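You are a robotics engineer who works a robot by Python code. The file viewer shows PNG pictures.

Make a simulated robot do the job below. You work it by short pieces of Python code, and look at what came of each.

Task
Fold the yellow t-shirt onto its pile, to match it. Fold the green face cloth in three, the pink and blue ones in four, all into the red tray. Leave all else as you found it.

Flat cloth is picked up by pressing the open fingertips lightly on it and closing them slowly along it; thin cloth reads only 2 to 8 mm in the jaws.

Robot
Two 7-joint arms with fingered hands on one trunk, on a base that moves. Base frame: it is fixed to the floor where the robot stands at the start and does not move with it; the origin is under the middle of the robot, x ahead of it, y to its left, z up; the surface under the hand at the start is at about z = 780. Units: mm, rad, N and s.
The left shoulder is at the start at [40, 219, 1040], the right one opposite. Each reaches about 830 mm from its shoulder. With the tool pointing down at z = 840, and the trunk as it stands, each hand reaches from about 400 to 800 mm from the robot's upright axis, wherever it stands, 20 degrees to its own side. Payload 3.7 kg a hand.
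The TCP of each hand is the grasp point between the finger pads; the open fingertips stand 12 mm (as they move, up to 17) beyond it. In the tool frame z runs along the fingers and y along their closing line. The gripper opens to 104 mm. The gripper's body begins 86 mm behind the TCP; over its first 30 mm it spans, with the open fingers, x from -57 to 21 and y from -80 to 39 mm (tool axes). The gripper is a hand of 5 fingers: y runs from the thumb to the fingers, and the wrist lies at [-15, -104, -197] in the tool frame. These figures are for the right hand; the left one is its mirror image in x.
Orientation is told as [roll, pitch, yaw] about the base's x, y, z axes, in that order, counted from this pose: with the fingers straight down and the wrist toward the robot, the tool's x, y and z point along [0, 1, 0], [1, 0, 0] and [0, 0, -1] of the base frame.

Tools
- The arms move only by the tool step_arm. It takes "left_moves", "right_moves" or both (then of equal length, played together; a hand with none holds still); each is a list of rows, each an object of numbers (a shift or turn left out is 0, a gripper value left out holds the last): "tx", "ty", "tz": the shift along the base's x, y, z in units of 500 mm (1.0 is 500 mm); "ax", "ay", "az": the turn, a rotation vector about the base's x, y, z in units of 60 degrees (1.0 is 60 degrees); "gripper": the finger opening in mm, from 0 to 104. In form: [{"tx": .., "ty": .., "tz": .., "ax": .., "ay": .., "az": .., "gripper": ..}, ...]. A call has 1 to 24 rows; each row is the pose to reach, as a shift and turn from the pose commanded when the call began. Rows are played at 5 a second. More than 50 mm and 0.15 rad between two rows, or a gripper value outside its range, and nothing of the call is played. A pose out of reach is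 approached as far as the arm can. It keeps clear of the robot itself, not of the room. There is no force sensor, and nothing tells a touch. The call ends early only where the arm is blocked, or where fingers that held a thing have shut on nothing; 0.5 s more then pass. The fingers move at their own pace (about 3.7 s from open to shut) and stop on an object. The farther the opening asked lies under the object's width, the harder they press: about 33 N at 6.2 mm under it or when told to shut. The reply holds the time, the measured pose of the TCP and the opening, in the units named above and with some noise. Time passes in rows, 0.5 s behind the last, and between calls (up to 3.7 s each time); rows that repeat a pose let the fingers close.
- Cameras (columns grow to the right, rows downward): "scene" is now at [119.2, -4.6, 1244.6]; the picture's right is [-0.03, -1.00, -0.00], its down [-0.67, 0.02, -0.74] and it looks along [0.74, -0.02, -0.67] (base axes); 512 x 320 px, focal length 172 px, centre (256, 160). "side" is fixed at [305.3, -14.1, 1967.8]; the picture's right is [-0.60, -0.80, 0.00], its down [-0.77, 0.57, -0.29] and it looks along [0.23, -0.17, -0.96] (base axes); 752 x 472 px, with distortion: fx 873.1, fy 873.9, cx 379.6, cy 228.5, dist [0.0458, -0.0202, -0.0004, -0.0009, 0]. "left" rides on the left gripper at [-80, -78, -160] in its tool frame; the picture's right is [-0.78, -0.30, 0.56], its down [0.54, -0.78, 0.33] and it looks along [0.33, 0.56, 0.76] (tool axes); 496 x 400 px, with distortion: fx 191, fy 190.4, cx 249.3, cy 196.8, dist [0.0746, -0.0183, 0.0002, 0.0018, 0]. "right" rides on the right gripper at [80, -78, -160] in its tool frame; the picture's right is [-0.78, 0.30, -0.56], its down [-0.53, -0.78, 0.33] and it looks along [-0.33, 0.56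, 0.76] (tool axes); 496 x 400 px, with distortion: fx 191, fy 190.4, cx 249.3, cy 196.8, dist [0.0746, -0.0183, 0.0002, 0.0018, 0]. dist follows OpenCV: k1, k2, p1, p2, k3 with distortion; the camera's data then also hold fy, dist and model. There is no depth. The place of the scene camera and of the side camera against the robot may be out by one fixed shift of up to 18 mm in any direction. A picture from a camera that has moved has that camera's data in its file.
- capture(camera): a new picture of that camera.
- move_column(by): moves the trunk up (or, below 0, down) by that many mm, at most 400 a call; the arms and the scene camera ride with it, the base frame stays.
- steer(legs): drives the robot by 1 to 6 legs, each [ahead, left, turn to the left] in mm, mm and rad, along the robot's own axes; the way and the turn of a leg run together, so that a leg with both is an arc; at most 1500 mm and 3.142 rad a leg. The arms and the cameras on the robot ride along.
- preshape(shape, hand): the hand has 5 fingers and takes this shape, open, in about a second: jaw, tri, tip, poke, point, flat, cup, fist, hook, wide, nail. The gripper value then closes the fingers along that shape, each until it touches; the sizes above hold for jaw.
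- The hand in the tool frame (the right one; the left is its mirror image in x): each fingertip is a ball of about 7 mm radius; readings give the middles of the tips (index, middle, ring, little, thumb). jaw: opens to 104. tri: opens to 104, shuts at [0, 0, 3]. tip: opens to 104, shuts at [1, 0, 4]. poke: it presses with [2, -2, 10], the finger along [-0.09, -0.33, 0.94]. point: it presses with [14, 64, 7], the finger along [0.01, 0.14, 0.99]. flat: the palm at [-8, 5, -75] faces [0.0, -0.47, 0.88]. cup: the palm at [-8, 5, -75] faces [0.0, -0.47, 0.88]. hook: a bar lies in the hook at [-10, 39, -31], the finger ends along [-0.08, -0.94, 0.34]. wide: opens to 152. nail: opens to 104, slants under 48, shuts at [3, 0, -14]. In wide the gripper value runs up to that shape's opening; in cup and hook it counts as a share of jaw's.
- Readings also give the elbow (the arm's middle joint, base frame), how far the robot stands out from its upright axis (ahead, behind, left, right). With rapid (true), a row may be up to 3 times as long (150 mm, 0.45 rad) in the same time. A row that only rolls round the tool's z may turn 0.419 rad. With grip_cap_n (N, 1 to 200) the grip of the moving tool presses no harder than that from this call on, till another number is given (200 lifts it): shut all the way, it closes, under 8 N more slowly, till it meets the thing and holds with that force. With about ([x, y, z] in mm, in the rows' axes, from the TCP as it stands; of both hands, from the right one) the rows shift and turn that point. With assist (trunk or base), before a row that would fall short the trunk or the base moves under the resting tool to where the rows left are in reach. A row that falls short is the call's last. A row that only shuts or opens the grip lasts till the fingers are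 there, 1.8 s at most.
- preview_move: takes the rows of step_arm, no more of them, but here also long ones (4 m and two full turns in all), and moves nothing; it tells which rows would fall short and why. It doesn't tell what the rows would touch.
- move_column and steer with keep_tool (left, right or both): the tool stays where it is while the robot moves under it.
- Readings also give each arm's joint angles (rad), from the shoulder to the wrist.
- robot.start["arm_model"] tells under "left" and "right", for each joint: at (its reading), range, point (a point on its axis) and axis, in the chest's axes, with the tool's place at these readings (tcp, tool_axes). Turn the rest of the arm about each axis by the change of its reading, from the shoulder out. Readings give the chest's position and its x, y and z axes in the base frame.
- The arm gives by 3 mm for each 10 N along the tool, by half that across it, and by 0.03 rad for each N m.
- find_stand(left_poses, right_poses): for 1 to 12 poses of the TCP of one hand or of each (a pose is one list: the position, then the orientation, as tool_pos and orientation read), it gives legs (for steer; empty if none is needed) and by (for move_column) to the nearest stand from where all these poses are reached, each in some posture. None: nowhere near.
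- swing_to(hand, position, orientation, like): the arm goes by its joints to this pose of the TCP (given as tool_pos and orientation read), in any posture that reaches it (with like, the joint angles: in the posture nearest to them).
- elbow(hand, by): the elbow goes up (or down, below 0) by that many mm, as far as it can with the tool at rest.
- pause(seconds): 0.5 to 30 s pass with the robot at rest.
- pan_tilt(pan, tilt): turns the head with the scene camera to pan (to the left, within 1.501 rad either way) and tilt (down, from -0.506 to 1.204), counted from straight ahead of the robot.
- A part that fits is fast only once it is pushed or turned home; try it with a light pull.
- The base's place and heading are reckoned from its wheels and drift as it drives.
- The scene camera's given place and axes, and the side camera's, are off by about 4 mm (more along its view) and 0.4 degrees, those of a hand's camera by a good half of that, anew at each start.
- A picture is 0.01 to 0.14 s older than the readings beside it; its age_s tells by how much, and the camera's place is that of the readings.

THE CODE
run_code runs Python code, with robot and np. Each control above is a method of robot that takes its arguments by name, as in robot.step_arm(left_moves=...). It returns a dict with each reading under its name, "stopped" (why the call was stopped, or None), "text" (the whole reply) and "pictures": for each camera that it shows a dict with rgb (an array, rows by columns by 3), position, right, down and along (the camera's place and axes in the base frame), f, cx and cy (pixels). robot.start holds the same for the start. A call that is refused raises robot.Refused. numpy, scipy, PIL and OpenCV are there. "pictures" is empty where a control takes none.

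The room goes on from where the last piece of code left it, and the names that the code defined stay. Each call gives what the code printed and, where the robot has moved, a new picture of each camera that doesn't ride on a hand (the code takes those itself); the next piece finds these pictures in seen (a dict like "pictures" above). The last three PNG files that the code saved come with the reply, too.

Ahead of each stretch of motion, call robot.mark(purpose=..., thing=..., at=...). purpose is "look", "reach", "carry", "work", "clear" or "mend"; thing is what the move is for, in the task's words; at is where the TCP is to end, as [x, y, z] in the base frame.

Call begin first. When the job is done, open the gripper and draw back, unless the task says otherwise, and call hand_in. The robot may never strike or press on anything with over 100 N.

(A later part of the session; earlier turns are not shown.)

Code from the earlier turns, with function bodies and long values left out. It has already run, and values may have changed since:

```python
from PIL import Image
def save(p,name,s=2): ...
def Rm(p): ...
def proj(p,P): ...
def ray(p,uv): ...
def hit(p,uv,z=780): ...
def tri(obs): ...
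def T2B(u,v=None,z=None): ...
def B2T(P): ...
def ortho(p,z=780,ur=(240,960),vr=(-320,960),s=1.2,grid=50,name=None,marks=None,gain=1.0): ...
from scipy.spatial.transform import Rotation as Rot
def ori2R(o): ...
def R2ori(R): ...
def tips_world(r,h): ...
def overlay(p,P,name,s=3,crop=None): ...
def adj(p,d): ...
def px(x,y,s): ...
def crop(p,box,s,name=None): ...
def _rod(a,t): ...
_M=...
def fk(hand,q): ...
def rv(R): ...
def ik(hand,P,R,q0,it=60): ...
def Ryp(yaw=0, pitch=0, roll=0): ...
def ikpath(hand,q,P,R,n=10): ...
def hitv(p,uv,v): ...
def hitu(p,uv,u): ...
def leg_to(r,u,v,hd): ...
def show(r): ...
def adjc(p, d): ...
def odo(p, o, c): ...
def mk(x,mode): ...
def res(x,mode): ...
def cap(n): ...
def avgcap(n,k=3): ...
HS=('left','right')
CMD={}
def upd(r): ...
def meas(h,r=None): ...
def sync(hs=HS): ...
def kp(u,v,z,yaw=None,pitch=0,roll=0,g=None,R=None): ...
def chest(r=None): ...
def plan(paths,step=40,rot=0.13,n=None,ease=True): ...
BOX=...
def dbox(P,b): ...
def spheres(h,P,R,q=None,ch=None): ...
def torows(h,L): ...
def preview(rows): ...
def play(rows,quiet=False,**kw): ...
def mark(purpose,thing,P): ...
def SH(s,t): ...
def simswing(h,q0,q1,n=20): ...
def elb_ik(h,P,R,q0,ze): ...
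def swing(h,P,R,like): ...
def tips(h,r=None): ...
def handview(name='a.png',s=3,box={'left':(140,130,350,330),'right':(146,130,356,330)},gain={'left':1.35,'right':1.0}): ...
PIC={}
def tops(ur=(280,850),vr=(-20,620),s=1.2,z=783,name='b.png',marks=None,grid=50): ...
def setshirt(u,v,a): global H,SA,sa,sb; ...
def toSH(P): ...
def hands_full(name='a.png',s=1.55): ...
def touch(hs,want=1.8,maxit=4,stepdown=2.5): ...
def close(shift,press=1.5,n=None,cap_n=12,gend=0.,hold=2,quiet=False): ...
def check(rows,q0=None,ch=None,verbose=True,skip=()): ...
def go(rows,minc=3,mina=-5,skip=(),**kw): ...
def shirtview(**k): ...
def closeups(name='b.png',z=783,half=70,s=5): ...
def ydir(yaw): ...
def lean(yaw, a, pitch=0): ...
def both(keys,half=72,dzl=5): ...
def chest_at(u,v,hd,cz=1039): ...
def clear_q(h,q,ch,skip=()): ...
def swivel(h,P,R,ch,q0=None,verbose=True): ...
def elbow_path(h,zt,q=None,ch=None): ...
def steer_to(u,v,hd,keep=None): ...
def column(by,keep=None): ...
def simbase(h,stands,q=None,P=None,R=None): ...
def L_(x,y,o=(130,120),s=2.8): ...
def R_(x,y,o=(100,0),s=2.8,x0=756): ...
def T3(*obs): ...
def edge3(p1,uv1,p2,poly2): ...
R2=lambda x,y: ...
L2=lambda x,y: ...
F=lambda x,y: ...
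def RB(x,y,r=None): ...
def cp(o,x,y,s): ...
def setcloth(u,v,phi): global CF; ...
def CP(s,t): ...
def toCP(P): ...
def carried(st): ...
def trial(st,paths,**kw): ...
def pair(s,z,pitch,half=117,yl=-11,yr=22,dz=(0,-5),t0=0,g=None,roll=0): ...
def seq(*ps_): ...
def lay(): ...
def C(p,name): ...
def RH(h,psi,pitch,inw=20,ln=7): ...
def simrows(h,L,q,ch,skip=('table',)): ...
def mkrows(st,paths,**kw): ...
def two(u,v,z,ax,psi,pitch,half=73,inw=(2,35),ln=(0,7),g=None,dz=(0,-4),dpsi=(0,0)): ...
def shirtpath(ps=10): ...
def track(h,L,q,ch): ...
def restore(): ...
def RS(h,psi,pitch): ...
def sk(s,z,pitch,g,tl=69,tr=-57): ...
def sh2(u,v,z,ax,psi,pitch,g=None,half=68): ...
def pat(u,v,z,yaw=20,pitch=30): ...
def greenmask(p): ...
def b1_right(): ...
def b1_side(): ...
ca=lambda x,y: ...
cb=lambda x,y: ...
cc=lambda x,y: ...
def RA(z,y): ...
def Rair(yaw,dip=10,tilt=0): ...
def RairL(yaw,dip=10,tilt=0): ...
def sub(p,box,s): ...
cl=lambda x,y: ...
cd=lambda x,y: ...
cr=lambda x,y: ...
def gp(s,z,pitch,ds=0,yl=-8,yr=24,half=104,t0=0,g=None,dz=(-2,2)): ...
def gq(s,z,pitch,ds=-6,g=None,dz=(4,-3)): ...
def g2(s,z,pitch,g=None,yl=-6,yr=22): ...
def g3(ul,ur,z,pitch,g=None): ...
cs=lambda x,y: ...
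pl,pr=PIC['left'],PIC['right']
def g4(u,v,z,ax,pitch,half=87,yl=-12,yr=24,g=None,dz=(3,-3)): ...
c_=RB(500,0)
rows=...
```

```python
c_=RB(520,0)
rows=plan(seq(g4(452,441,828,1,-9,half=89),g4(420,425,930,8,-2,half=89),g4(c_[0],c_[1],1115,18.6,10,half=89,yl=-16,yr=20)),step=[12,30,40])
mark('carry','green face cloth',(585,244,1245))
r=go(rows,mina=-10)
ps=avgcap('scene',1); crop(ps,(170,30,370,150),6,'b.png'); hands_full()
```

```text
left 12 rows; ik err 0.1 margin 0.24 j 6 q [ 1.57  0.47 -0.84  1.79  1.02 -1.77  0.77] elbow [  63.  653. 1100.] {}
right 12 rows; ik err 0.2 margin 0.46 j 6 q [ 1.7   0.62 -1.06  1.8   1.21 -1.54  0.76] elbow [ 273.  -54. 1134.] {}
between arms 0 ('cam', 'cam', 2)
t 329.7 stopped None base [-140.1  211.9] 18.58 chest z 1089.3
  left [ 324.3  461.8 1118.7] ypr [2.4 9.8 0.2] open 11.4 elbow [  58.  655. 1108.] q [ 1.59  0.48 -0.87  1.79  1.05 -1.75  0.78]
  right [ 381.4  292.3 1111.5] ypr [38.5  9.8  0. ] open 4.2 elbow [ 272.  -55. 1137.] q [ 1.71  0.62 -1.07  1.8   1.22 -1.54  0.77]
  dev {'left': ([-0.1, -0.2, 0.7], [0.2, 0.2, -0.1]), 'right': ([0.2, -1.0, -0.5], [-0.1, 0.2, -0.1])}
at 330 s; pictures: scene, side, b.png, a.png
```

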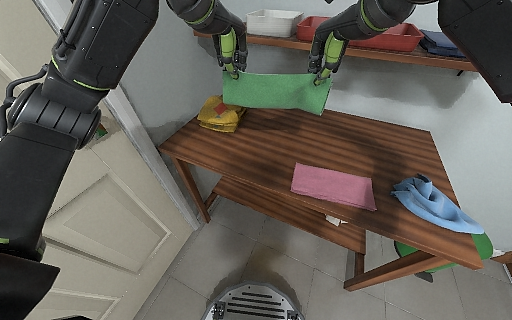

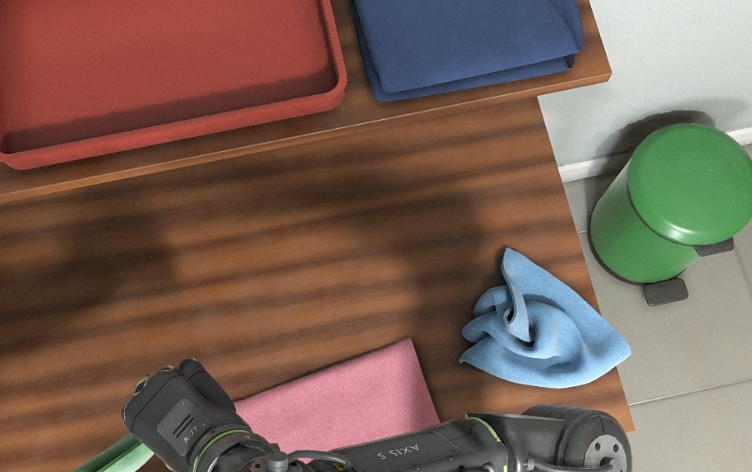

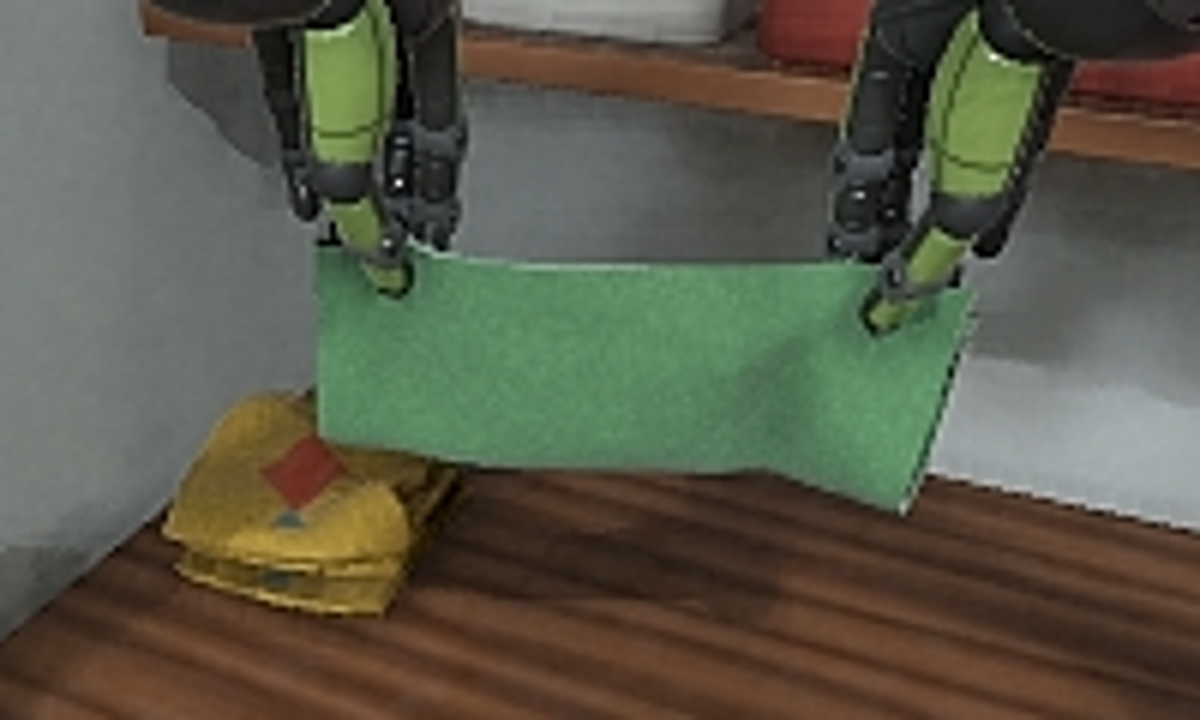

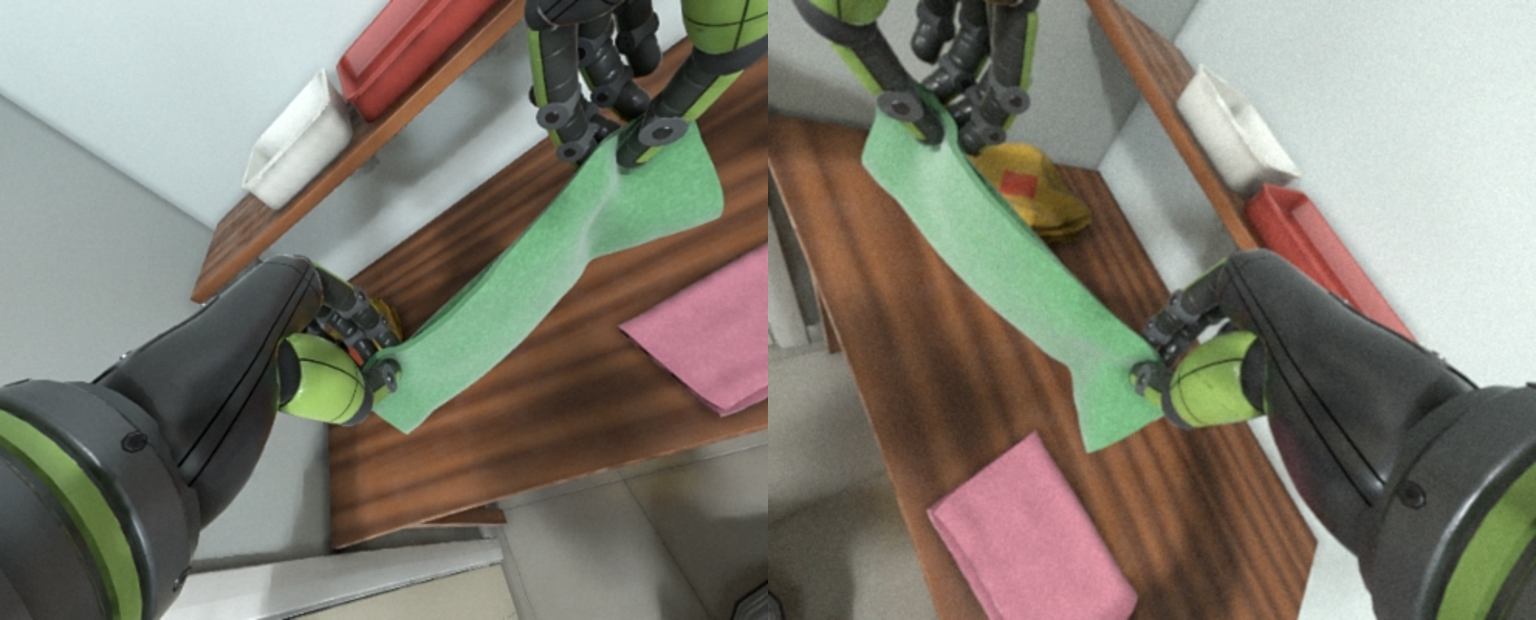

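```python
column(130)
steer_to(70,244,0)
ps=avgcap('scene',2); pd=avgcap('side',2); crop(ps,(150,20,390,170),6,'b.png'); hands_full()
```

```text
t 332.0 stopped None base [-140.  212.] 18.58 chest z 1221.9
  left [ 323.9  461.7 1247.9] ypr [2.5 9.8 0.2] open 11.4 elbow [  59.  655. 1236.] q [ 1.57  0.48 -0.86  1.8   1.04 -1.76  0.78]
  right [ 381.2  292.4 1240.9] ypr [38.5  9.8  0. ] open 4.2 elbow [ 271.  -57. 1269.] q [ 1.71  0.62 -1.08  1.81  1.22 -1.54  0.78]
t 334.7 stopped None base [ 64.8 246.7] -0.15 chest z 1221.7
  left [ 584.1  332.7 1248.9] ypr [-16.1   9.8   0.2] open 11.4 elbow [ 394.  601. 1237.] q [ 1.58  0.48 -0.86  1.8   1.04 -1.76  0.78]
  right [ 584.6  154.4 1241.8] ypr [20.   9.8 -0. ] open 3.8 elbow [ 369. -141. 1269.] q [ 1.71  0.62 -1.08  1.81  1.22 -1.54  0.78]
at 335 s; pictures: scene, side, b.png, a.png
```

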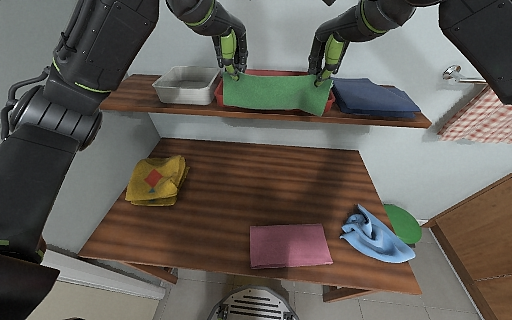

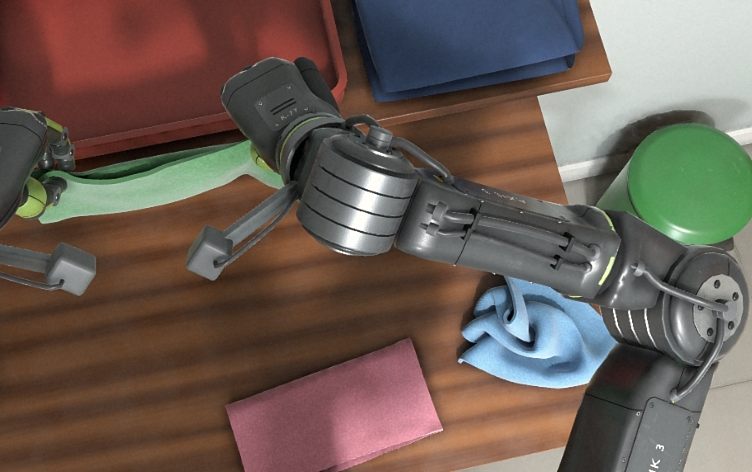

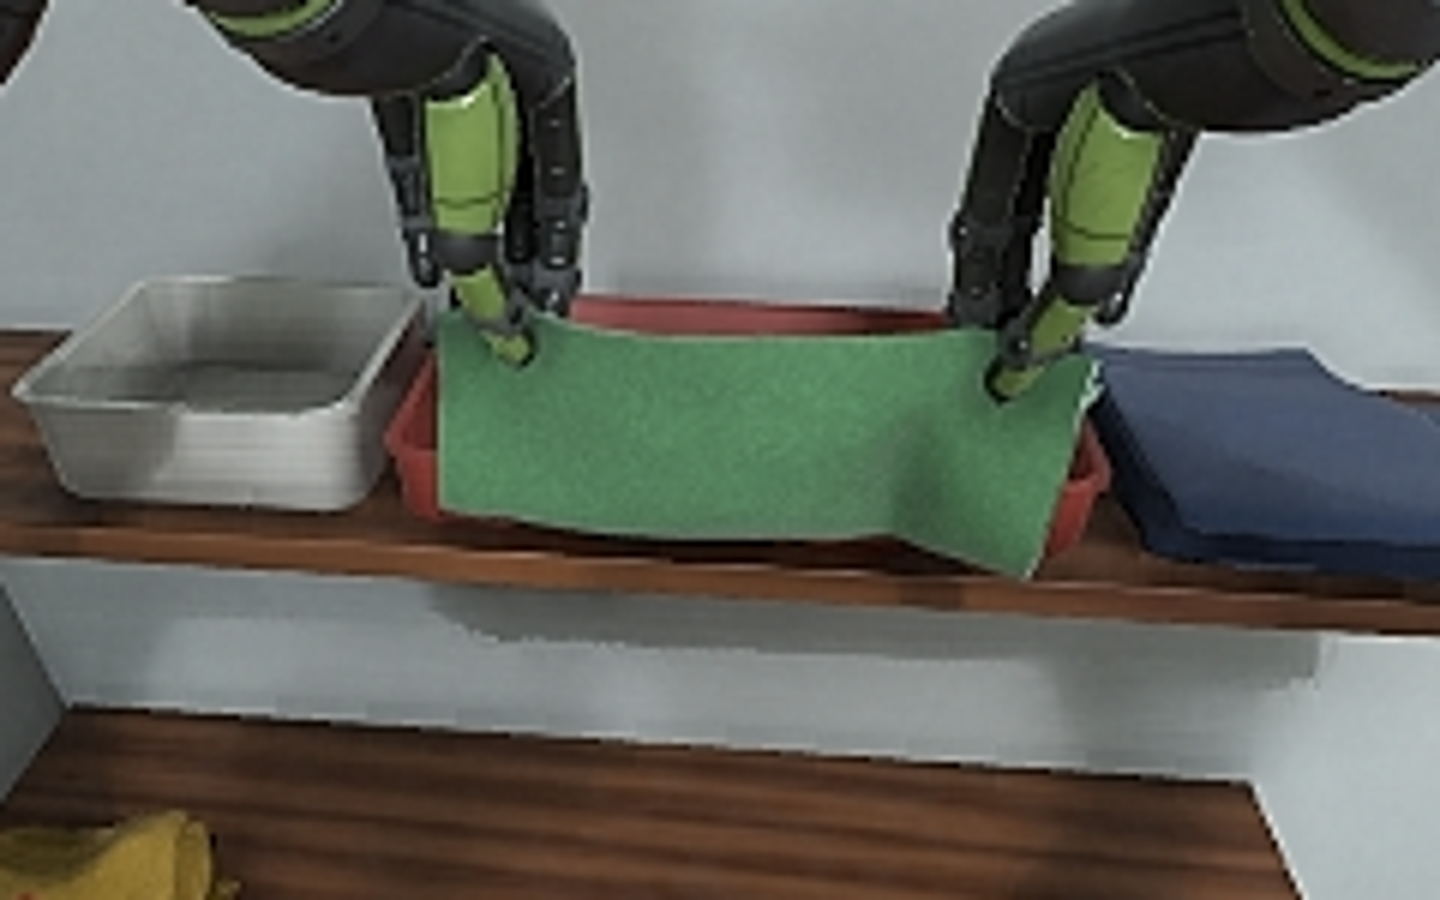

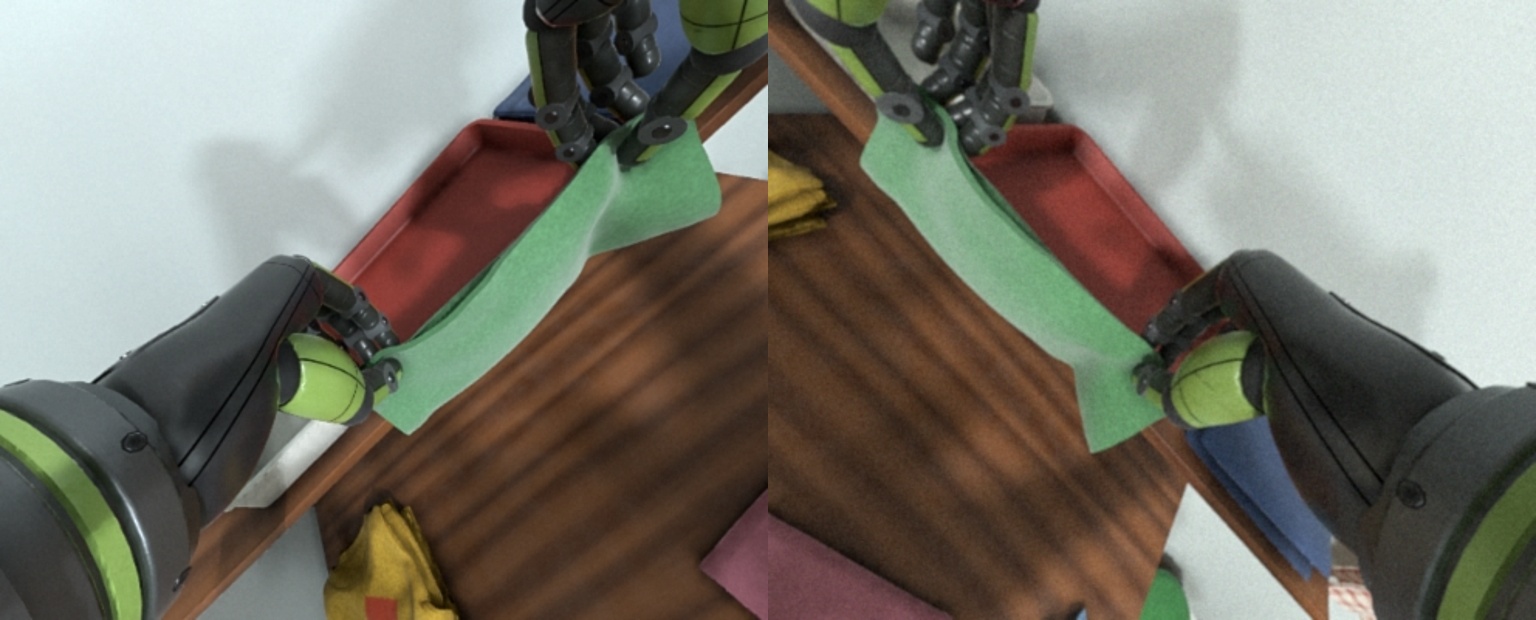

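```python
pl,pr=PIC['left'],PIC['right']; cs=lambda x,y: cp((150,20),x,y,6)
H=lambda p,uv,z: B2T(hit(p,uv,z)).round().tolist()
print('scene rim NL',H(ps,cs(388,440),1161),'NR',H(ps,cs(1110,475),1161),'far',H(ps,cs(600,297),1161),H(ps,cs(930,312),1161),'bottom NL',H(ps,cs(420,514),1119),'shelf edge',H(ps,cs(700,556),1119))
print('left cam FR rim',H(pl,px(476,120,1.55),1161),'floor',H(pl,px(483,148,1.55),1122),'floor far',H(pl,px(400,232,1.55),1122))
print('right cam FL rim',H(pr,px(1076-768.8,126,1.55),1161),'floor',H(pr,px(1075-768.8,160,1.55),1122),'floor far',H(pr,px(1150-768.8,243,1.55),1122))
print('strip BR',T3((ps,cs(1027,577)),(pl,px(718,212,1.55)),(pr,px(1090-768.8,451,1.55))),'BL',T3((ps,cs(440,508)),(pl,px(408,433,1.55)),(pr,px(863-768.8,162,1.55))),'kink',T3((ps,cs(890,535)),(pl,px(588,262,1.55)),(pr,px(1073-768.8,368,1.55))))
print('pink FR scene',H(ps,(322,223.5),790),'side',H(pd,(410,338),790))
```

```text
scene rim NL [663.0, 421.0, 1161.0] NR [666.0, 70.0, 1161.0] far [863.0, 339.0, 1161.0] [863.0, 136.0, 1161.0] bottom NL [667.0, 412.0, 1119.0] shelf edge [642.0, 263.0, 1119.0]
left cam FR rim [859.0, 73.0, 1161.0] floor [857.0, 80.0, 1122.0] floor far [865.0, 247.0, 1122.0]
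right cam FL rim [846.0, 418.0, 1161.0] floor [848.0, 398.0, 1122.0] floor far [856.0, 236.0, 1122.0]
strip BR (array([ 550.4,  131.7, 1175.4]), [1.0, 2.4, 2.4]) BL (array([ 576. ,  374.3, 1177.5]), [2.3, 1.8, 2.4]) kink (array([ 588.1,  182.7, 1166.6]), [2.3, 2.2, 1.1])
pink FR scene [458.0, 33.0, 790.0] side [465.0, 35.0, 790.0]
at 335 s; pictures: none, as the robot has not moved
```

```python
def g5(u,z,pitch,g=None,v=243,yl=-13,yr=15): return g4(u,v,z,0,pitch,half=89.5,yl=yl,yr=yr,g=g,dz=(3.5,-3.5))
rows=plan(seq(g5(670,1258,4),g5(718,1235,-4),g5(710,1196,-10),g5(728,1175,-11),g5(748,1154,-9)),step=[30,25,16,12,12])
check(rows,skip=('tray',))
mark('carry','green face cloth',(748,243,1154))
r=go(rows,skip=('tray',),mina=-12)
pd=avgcap('side',2); ps=avgcap('scene',2); crop(ps,(190,40,360,135),8,'b.png'); hands_full()
```

```text
left 13 rows; ik err 0.1 margin 0.27 j 6 q [ 1.69  0.03 -1.    0.52  1.01 -1.47  0.19] elbow [ 423.  462. 1269.] {}
right 13 rows; ik err 0.1 margin 0.46 j 6 q [ 1.72  0.1  -1.21  0.57  1.24 -1.41  0.18] elbow [ 422.   16. 1274.] {}
between arms -13 ('cam', 'cam', 9)
left 13 rows; ik err 0.1 margin 0.27 j 6 q [ 1.69  0.03 -1.    0.52  1.01 -1.47  0.19] elbow [ 423.  462. 1269.] {}
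right 13 rows; ik err 0.1 margin 0.46 j 6 q [ 1.72  0.1  -1.21  0.57  1.24 -1.41  0.18] elbow [ 422.   16. 1274.] {}
between arms -13 ('cam', 'cam', 9)
Traceback (most recent call last):
  File "code172", line 5, in <module>
    r=go(rows,skip=('tray',),mina=-12)
  File "code40", line 26, in go
    if c['clear']<minc or c['arms']<mina: raise RuntimeError('clearance too small, nothing moved')
                                          ^^^^^^^^^^^^^^^^^^^^^^^^^^^^^^^^^^^^^^^^^^^^^^^^^^^^^^^^
RuntimeError: clearance too small, nothing moved
at 335 s; pictures: none, as the robot has not moved
```

```python
def g5(u,z,pitch,g=None,v=243,yl=-13,yr=15,ro=4):
    return {'left':kp(u,v+89.5,z+3.5,yl,pitch,-ro,g=g),'right':kp(u,v-89.5,z-3.5,yr,pitch,ro,g=g)}
rows=plan(seq(g5(670,1258,4),g5(718,1235,-4),g5(710,1196,-10),g5(728,1175,-11),g5(748,1154,-9)),step=[30,25,16,12,12])
r=go(rows,skip=('tray',),mina=-5)
pd=avgcap('side',2); ps=avgcap('scene',2); crop(ps,(190,40,360,135),8,'b.png'); hands_full()
```

```text
left 13 rows; ik err 0.1 margin 0.28 j 6 q [ 1.68  0.05 -0.97  0.52  1.04 -1.46  0.2 ] elbow [ 424.  468. 1267.] {}
right 13 rows; ik err 0.1 margin 0.47 j 6 q [ 1.71  0.12 -1.18  0.55  1.27 -1.4   0.18] elbow [ 422.   12. 1272.] {}
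between arms 8 ('cam', 'cam', 9)
t 338.9 stopped None base [ 64.8 246.8] -0.15 chest z 1221.8
  left [ 749.2  332.2 1157.5] ypr [-12.8  -8.9  -4. ] open 11.0 elbow [ 420.  469. 1265.] q [ 1.67  0.05 -0.93  0.54  1.01 -1.48  0.2 ]
  right [ 749.   154.4 1150.6] ypr [14.8 -9.1  4. ] open 3.8 elbow [ 419.   13. 1272.] q [ 1.7   0.11 -1.13  0.55  1.23 -1.42  0.18]
  dev {'left': ([1.2, -0.3, 0.0], [0.0, -0.1, 0.2]), 'right': ([1.0, 0.9, 0.1], [-0.0, 0.1, -0.2])}
at 339 s; pictures: scene, side, b.png, a.png
```

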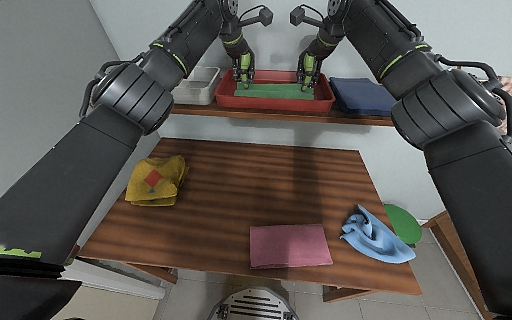

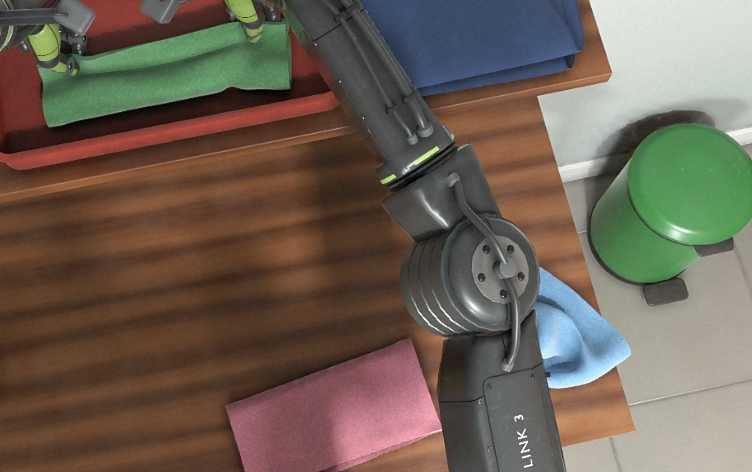

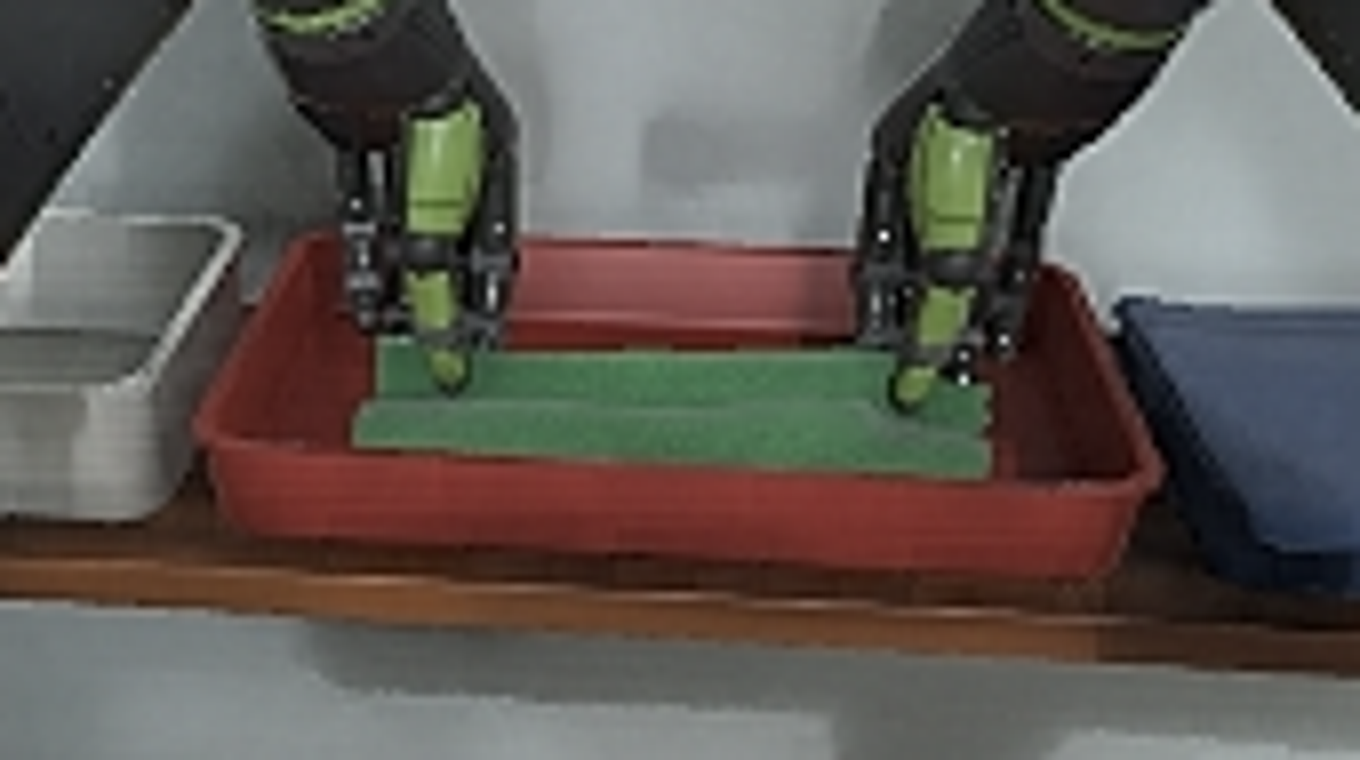

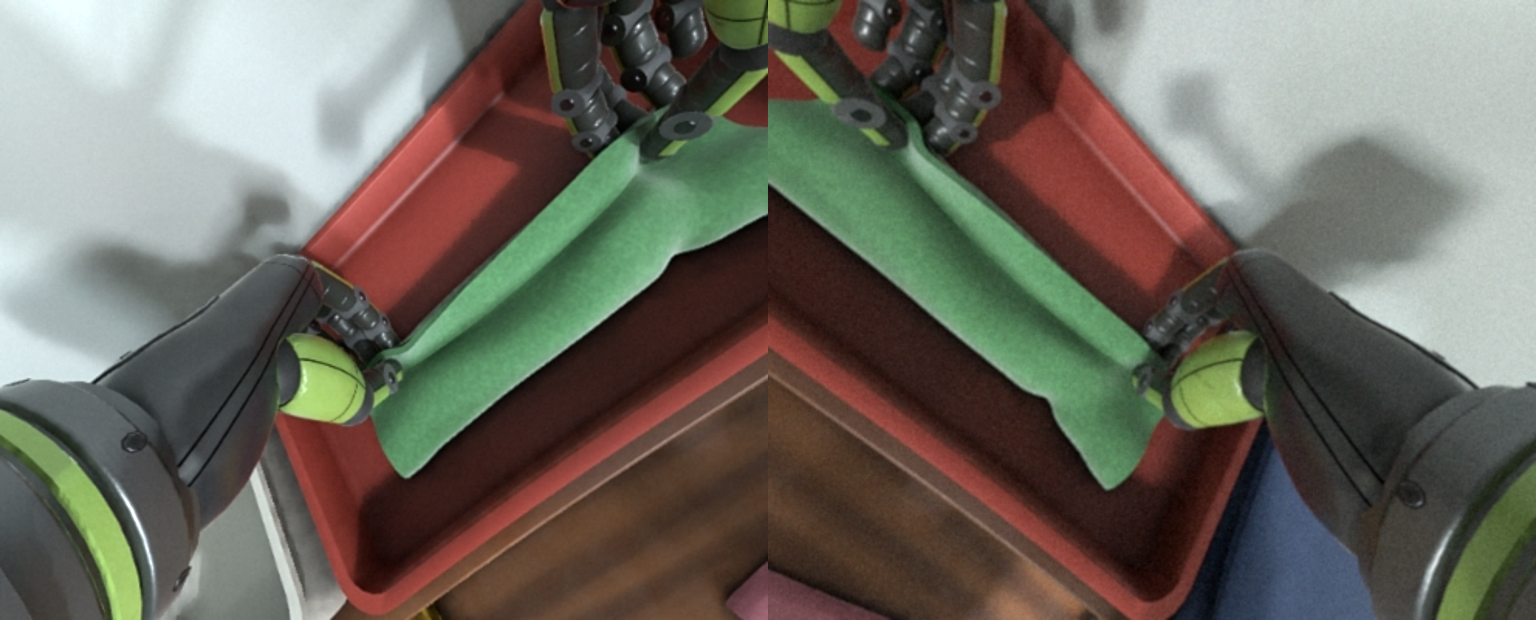

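```python
rel=[g5(753,1153,-8,0),g5(756,1153,-7,17),g5(761,1153,-5,22),g5(768,1154,-2,26),g5(778,1155,2,28),g5(789,1157,6,29),g5(796,1170,10,30)]
rows={h:[p[h] for p in rel] for h in HS}
mark('clear','green face cloth',(600,243,1250))
go(rows,skip=('tray',),mina=-5,quiet=True)
rows=plan(seq(g5(780,1215,14,32),g5(690,1255,14,32),g5(590,1250,10,32)),step=[25,40,42])
r=go(rows,skip=('tray',),mina=-5)
pd=avgcap('side',2); ortho(pd,1135,(640,860),(50,440),3,name='b.png'); hands_full()
```

```text
left 7 rows; ik err 0.3 margin 0.45 j 2 q [ 1.57  0.17 -0.92  0.79  0.92 -1.2   0.29] elbow [ 425.  506. 1232.] {}
right 7 rows; ik err 0.3 margin 0.51 j 2 q [ 1.62  0.24 -1.12  0.8   1.13 -1.12  0.28] elbow [ 421.  -29. 1245.] {}
between arms 12 ('cam', 'cam', 0)
left 7 rows; ik err 0.1 margin 0.28 j 6 q [ 1.58  0.49 -0.86  1.78  1.05 -1.73  0.83] elbow [ 397.  604. 1237.] {}
right 7 rows; ik err 0.1 margin 0.48 j 6 q [ 1.72  0.64 -1.09  1.8   1.22 -1.52  0.86] elbow [ 371. -144. 1271.] {}
between arms 37 ('cam', 'cam', 6)
t 343.8 stopped None base [ 64.8 246.8] -0.15 chest z 1222.0
  left [ 589.1  332.6 1253.9] ypr [-12.9  10.   -4.1] open 31.2 elbow [ 392.  604. 1239.] q [ 1.58  0.49 -0.86  1.78  1.06 -1.73  0.83]
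  right [ 588.9  153.5 1246.4] ypr [14.7 10.   4.2] open 33.1 elbow [ 366. -145. 1275.] q [ 1.73  0.63 -1.1   1.79  1.22 -1.52  0.87]
  dev {'left': ([-0.9, 0.1, 0.4], [-0.1, 0.0, 0.1]), 'right': ([-1.1, -0.0, -0.1], [0.2, 0.0, -0.3])}
at 344 s; pictures: scene, side, b.png, a.png
```

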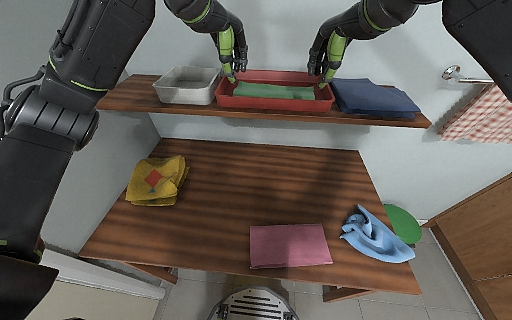

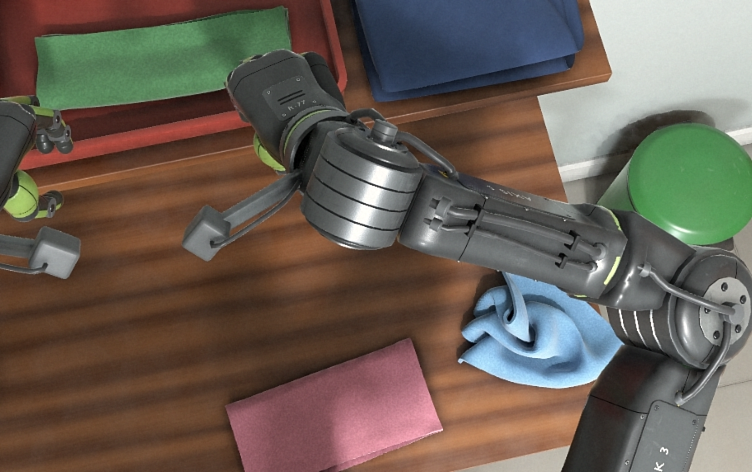

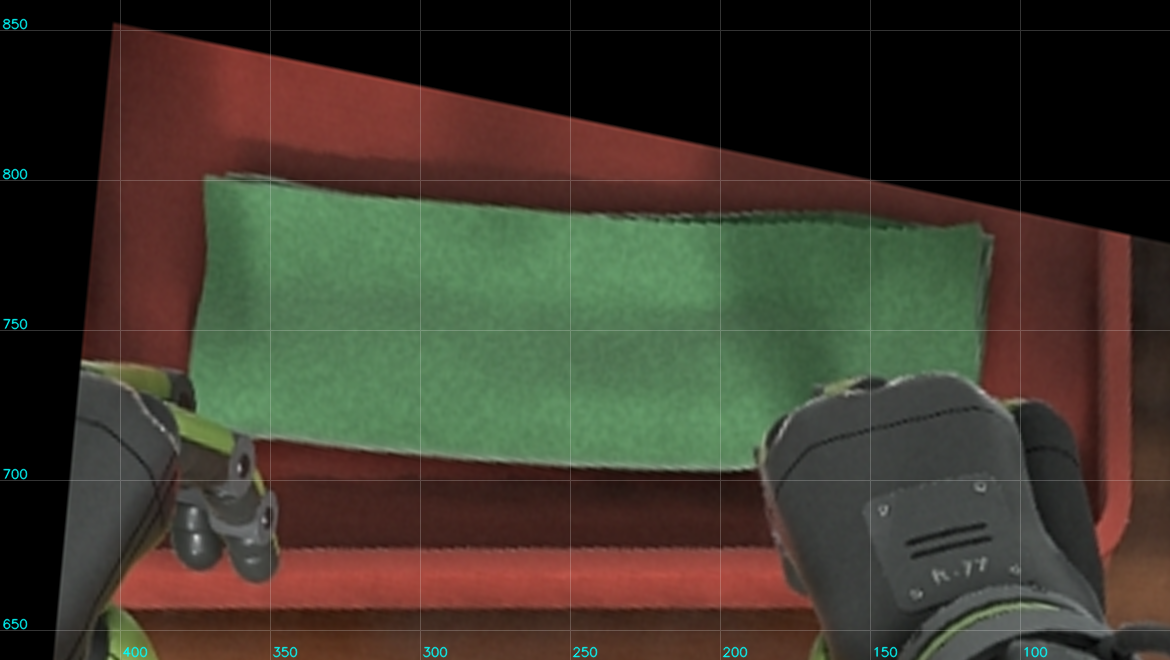

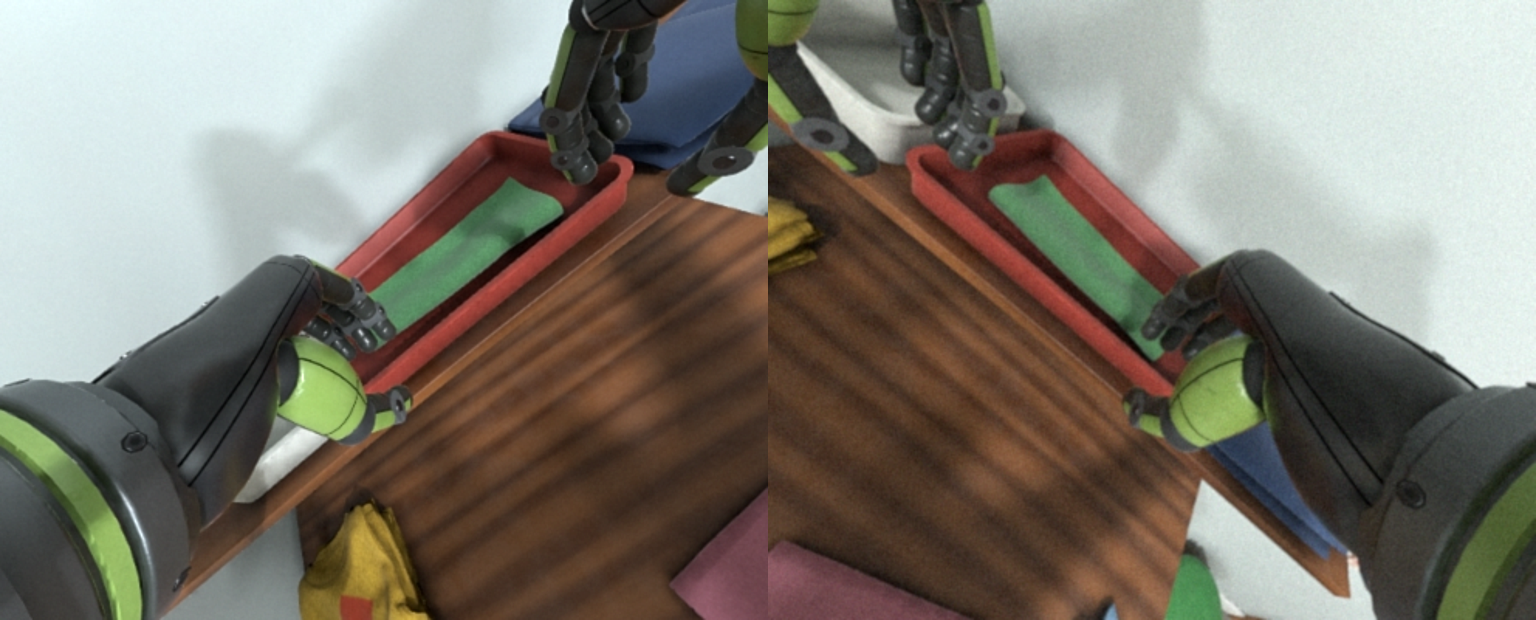

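```python
setcloth(397,27,97.5)
def Rlean(yaw,lean_,out=0):
    """hand of this yaw, its top leaning by lean_ toward the fold direction and by out away from me"""
    a=np.radians(CF[1]); f=np.array([np.cos(a),np.sin(a),0]); far=np.array([np.sin(a),-np.cos(a),0]); far*=np.sign(far[0])
    zz=np.array([0,0,1.]); return Rot.from_rotvec(np.cross(zz,f)*np.radians(lean_)+np.cross(zz,far)*np.radians(out)).as_matrix()@Ryp(yaw)
def f2(s,z,ln,g=None,tn=46,tf=-46,yr=70,yl=-66,dsl=0,dsr=0,outl=6,outr=0):
    return {'left':kp(*CP(s+dsl,tf),z+3.5,R=Rlean(yl,ln,outl),g=g),'right':kp(*CP(s+dsr,tn),z-3.5,R=Rlean(yr,ln,outr),g=g)}
FP=seq(f2(12,880,0,30),f2(12,795,0),f2(70,845,0),f2(130,875,6),f2(195,850,14),f2(240,815,22))
for st in ((64.8,246.8,0),(0,190,0),(-30,160,0),(20,200,-10)):
    print(st); rows_,c_=trial(st,FP)
```

```text
(64.8, 246.8, 0)
left 23 rows; ik err 0.2 margin 0.28 j 6 q [ 0.86  0.83 -1.6   1.9   1.33 -0.25 -0.23] elbow [ 279.  688. 1073.] {}
right 23 rows; ik err 7.2 margin 0.04 j 4 q [ 0.74  0.33 -1.55  2.11  0.48 -1.54  0.41] elbow [314. -54. 997.] {}
between arms 12 ('knuckles', 'knuckles', 9)
(0, 190, 0)
left 21 rows; ik err 0.1 margin 0.31 j 6 q [ 0.62  0.82 -1.13  1.68  1.8  -0.59 -0.84] elbow [ 182.  630. 1041.] {}
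right 21 rows; ik err 0.1 margin 0.16 j 4 q [ 0.92  0.15 -1.58  1.81  0.65 -1.4   0.38] elbow [ 294.  -57. 1032.] {}
between arms 12 ('knuckles', 'knuckles', 7)
(-30, 160, 0)
left 21 rows; ik err 0.1 margin 0.32 j 6 q [ 0.59  0.79 -0.98  1.55  1.87 -0.74 -0.97] elbow [ 151.  593. 1032.] {}
right 21 rows; ik err 0.1 margin 0.25 j 4 q [ 0.99  0.06 -1.6   1.64  0.72 -1.32  0.35] elbow [ 277.  -57. 1049.] {}
between arms 12 ('knuckles', 'knuckles', 7)
(20, 200, -10)
left 21 rows; ik err 0.1 margin 0.31 j 6 q [ 0.58  1.08 -1.26  1.88  1.88 -0.31 -0.82] elbow [ 241.  660. 1087.] {}
right 21 rows; ik err 0.1 margin 0.21 j 4 q [ 0.93  0.03 -1.65  1.78  0.67 -1.38  0.33] elbow [ 275.  -57. 1033.] {}
between arms 13 ('palm', 'knuckles', 20)
at 344 s; pictures: none, as the robot has not moved
```

```python
mark('reach','pink face cloth',(397,39,860))
steer_to(-5,185,0)
rows=plan(seq({'left':kp(490,190,1030,-45,5,-5,g=30),'right':kp(410,50,1020,50,5,0,g=30)},f2(12,850,0,30)),step=44)
r=go(rows)
closeups(z=787,half=90,s=4); hands_full()
```

```text
t 345.5 stopped None base [ -3.1 186.8] 0.02 chest z 1222.0
  left [ 518.9  271.4 1254.1] ypr [-12.7  10.   -4. ] open 31.2 elbow [ 321.  544. 1239.] q [ 1.58  0.49 -0.86  1.77  1.05 -1.73  0.83]
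  right [ 518.8   92.2 1247.5] ypr [15.  10.1  3.9] open 33.1 elbow [ 298. -204. 1275.] q [ 1.74  0.63 -1.1   1.79  1.22 -1.52  0.87]
left 12 rows; ik err 0.0 margin 0.36 j 6 q [ 0.96  0.07 -1.28  1.35  1.02 -1.01  0.02] elbow [ 301.  411. 1046.] {}
right 12 rows; ik err 0.0 margin 0.28 j 4 q [ 0.91  1.09 -1.44  2.08  1.25 -0.7  -0.28] elbow [ 169. -304. 1123.] {}
between arms 15 ('knuckles', 'knuckles', 11)
t 349.1 stopped None base [ -2.9 187.1] 0.02 chest z 1222.8
  left [443.8  46.6 852.7] ypr [-65.9  -1.7  -5.8] open 30.0 elbow [ 298.  413. 1045.] q [ 0.96  0.08 -1.27  1.35  1.01 -1.02  0.01]
  right [351.9  33.6 845.4] ypr [70.   0.2  0. ] open 29.6 elbow [ 169. -303. 1123.] q [ 0.9   1.09 -1.43  2.08  1.24 -0.7  -0.28]
  dev {'left': ([2.7, 1.7, -0.8], [0.0, 0.0, 0.2]), 'right': ([2.1, 0.7, -1.1], [0.2, -0.1, -0.0])}
at 349 s; pictures: scene, side, b.png, a.png
```

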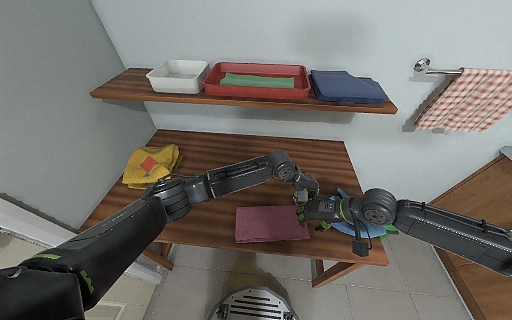

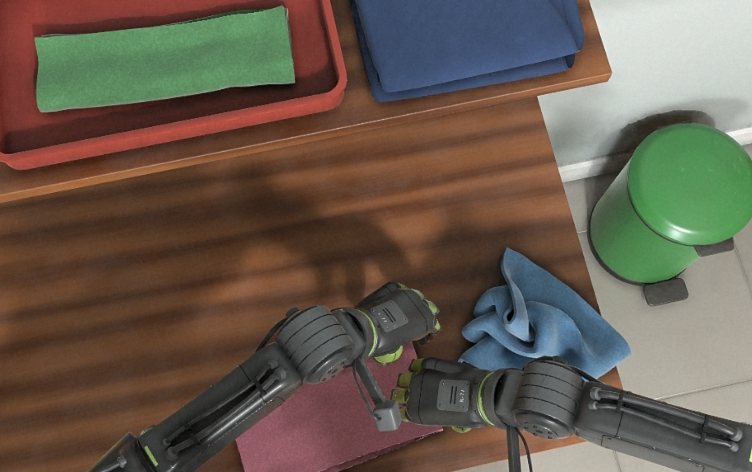

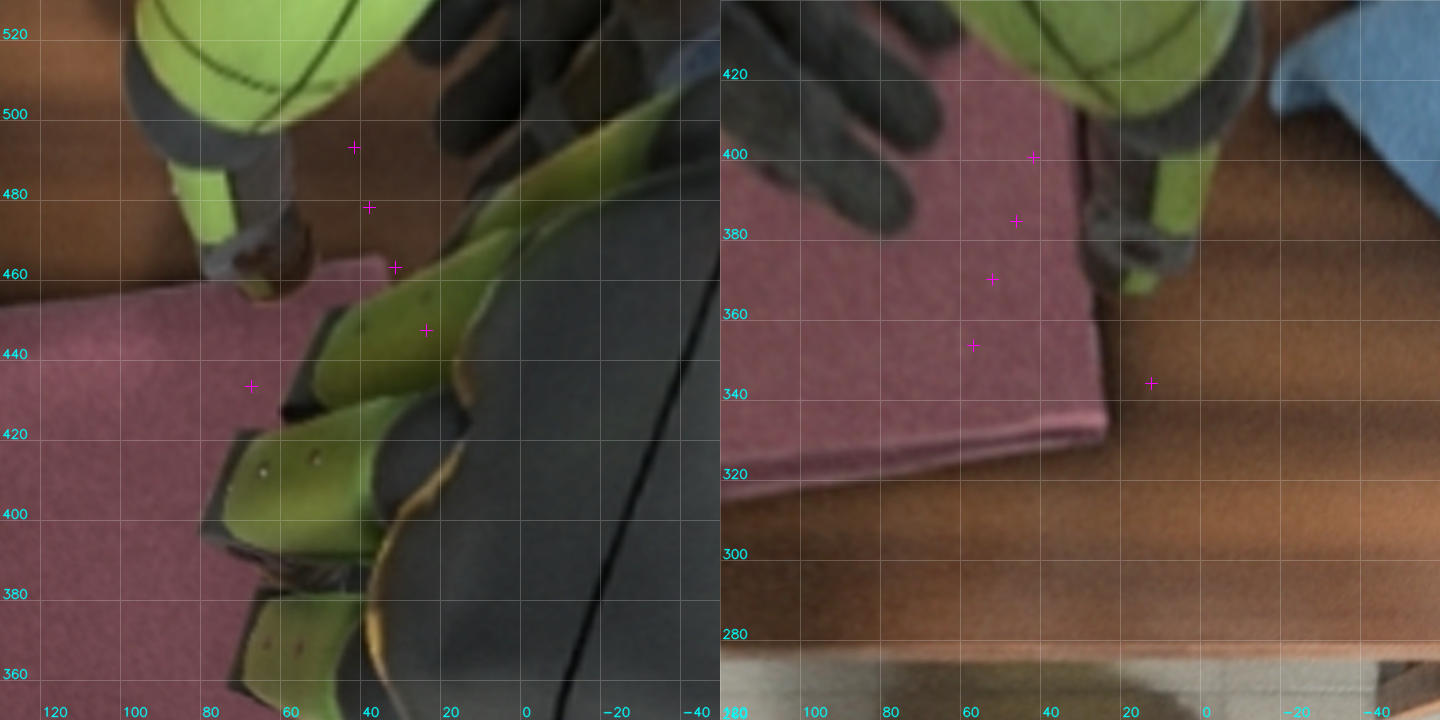

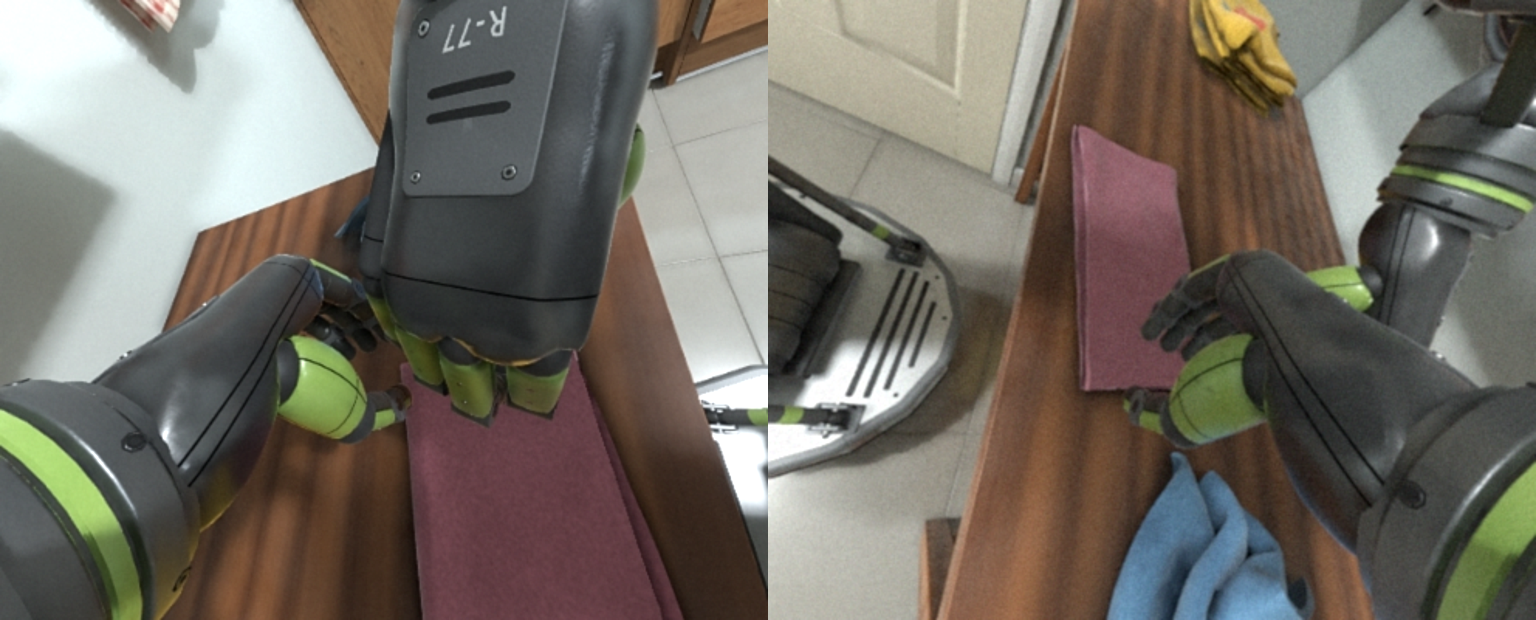

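```python
setcloth(397,28,96)
RL=lambda ln: Rlean(-74,ln,6); RR=lambda ln: Rlean(71,ln,0)
rows=plan({'left':[kp(445.5,45,815,R=RL(-6),g=29),kp(445.5,45,799.5,R=RL(-7),g=29)],'right':[kp(355,37,808,R=RR(-6),g=29),kp(355,37,791,R=RR(-7),g=29)]},step=[20,9])
mark('reach','pink face cloth',(400,41,795))
r=go(rows); touch(['left','right']); closeups(z=785); handview()
```

```text
left 4 rows; ik err 0.2 margin 0.36 j 2 q [ 0.96 -0.05 -1.33  1.06  1.12 -1.01 -0.28] elbow [ 299.  373. 1045.] {}
right 4 rows; ik err 0.1 margin 0.51 j 4 q [ 0.8   1.03 -1.47  1.88  1.52 -0.5  -0.65] elbow [ 168. -295. 1099.] {'table': (39, 'knuckles', 3)}
between arms 13 ('knuckles', 'knuckles', 2)
t 350.3 stopped None base [ -2.9 187. ] 0.02 chest z 1222.8
  left [447.6  46.2 800.1] ypr [-74.4  -7.8  -4.8] open 30.0 elbow [ 304.  378. 1055.] q [ 1.   -0.03 -1.39  1.06  1.19 -0.97 -0.27]
  right [357.9  38.1 793.3] ypr [70.8  6.5  2.9] open 30.0 elbow [ 168. -294. 1099.] q [ 0.8   1.03 -1.45  1.88  1.51 -0.51 -0.64]
  dev {'left': ([2.1, 1.2, 0.6], [-0.2, 0.0, -0.1]), 'right': ([2.9, 1.1, 2.3], [0.1, -0.1, -0.1])}
touch {'left': (np.float64(2.3), [793.3, 792.9, 793.7, 804.2, 798.3]), 'right': (np.float64(2.3), [792.9, 792.0, 794.2, 806.1, 787.8])}
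at 351 s; pictures: scene, side, b.png, a.png
```

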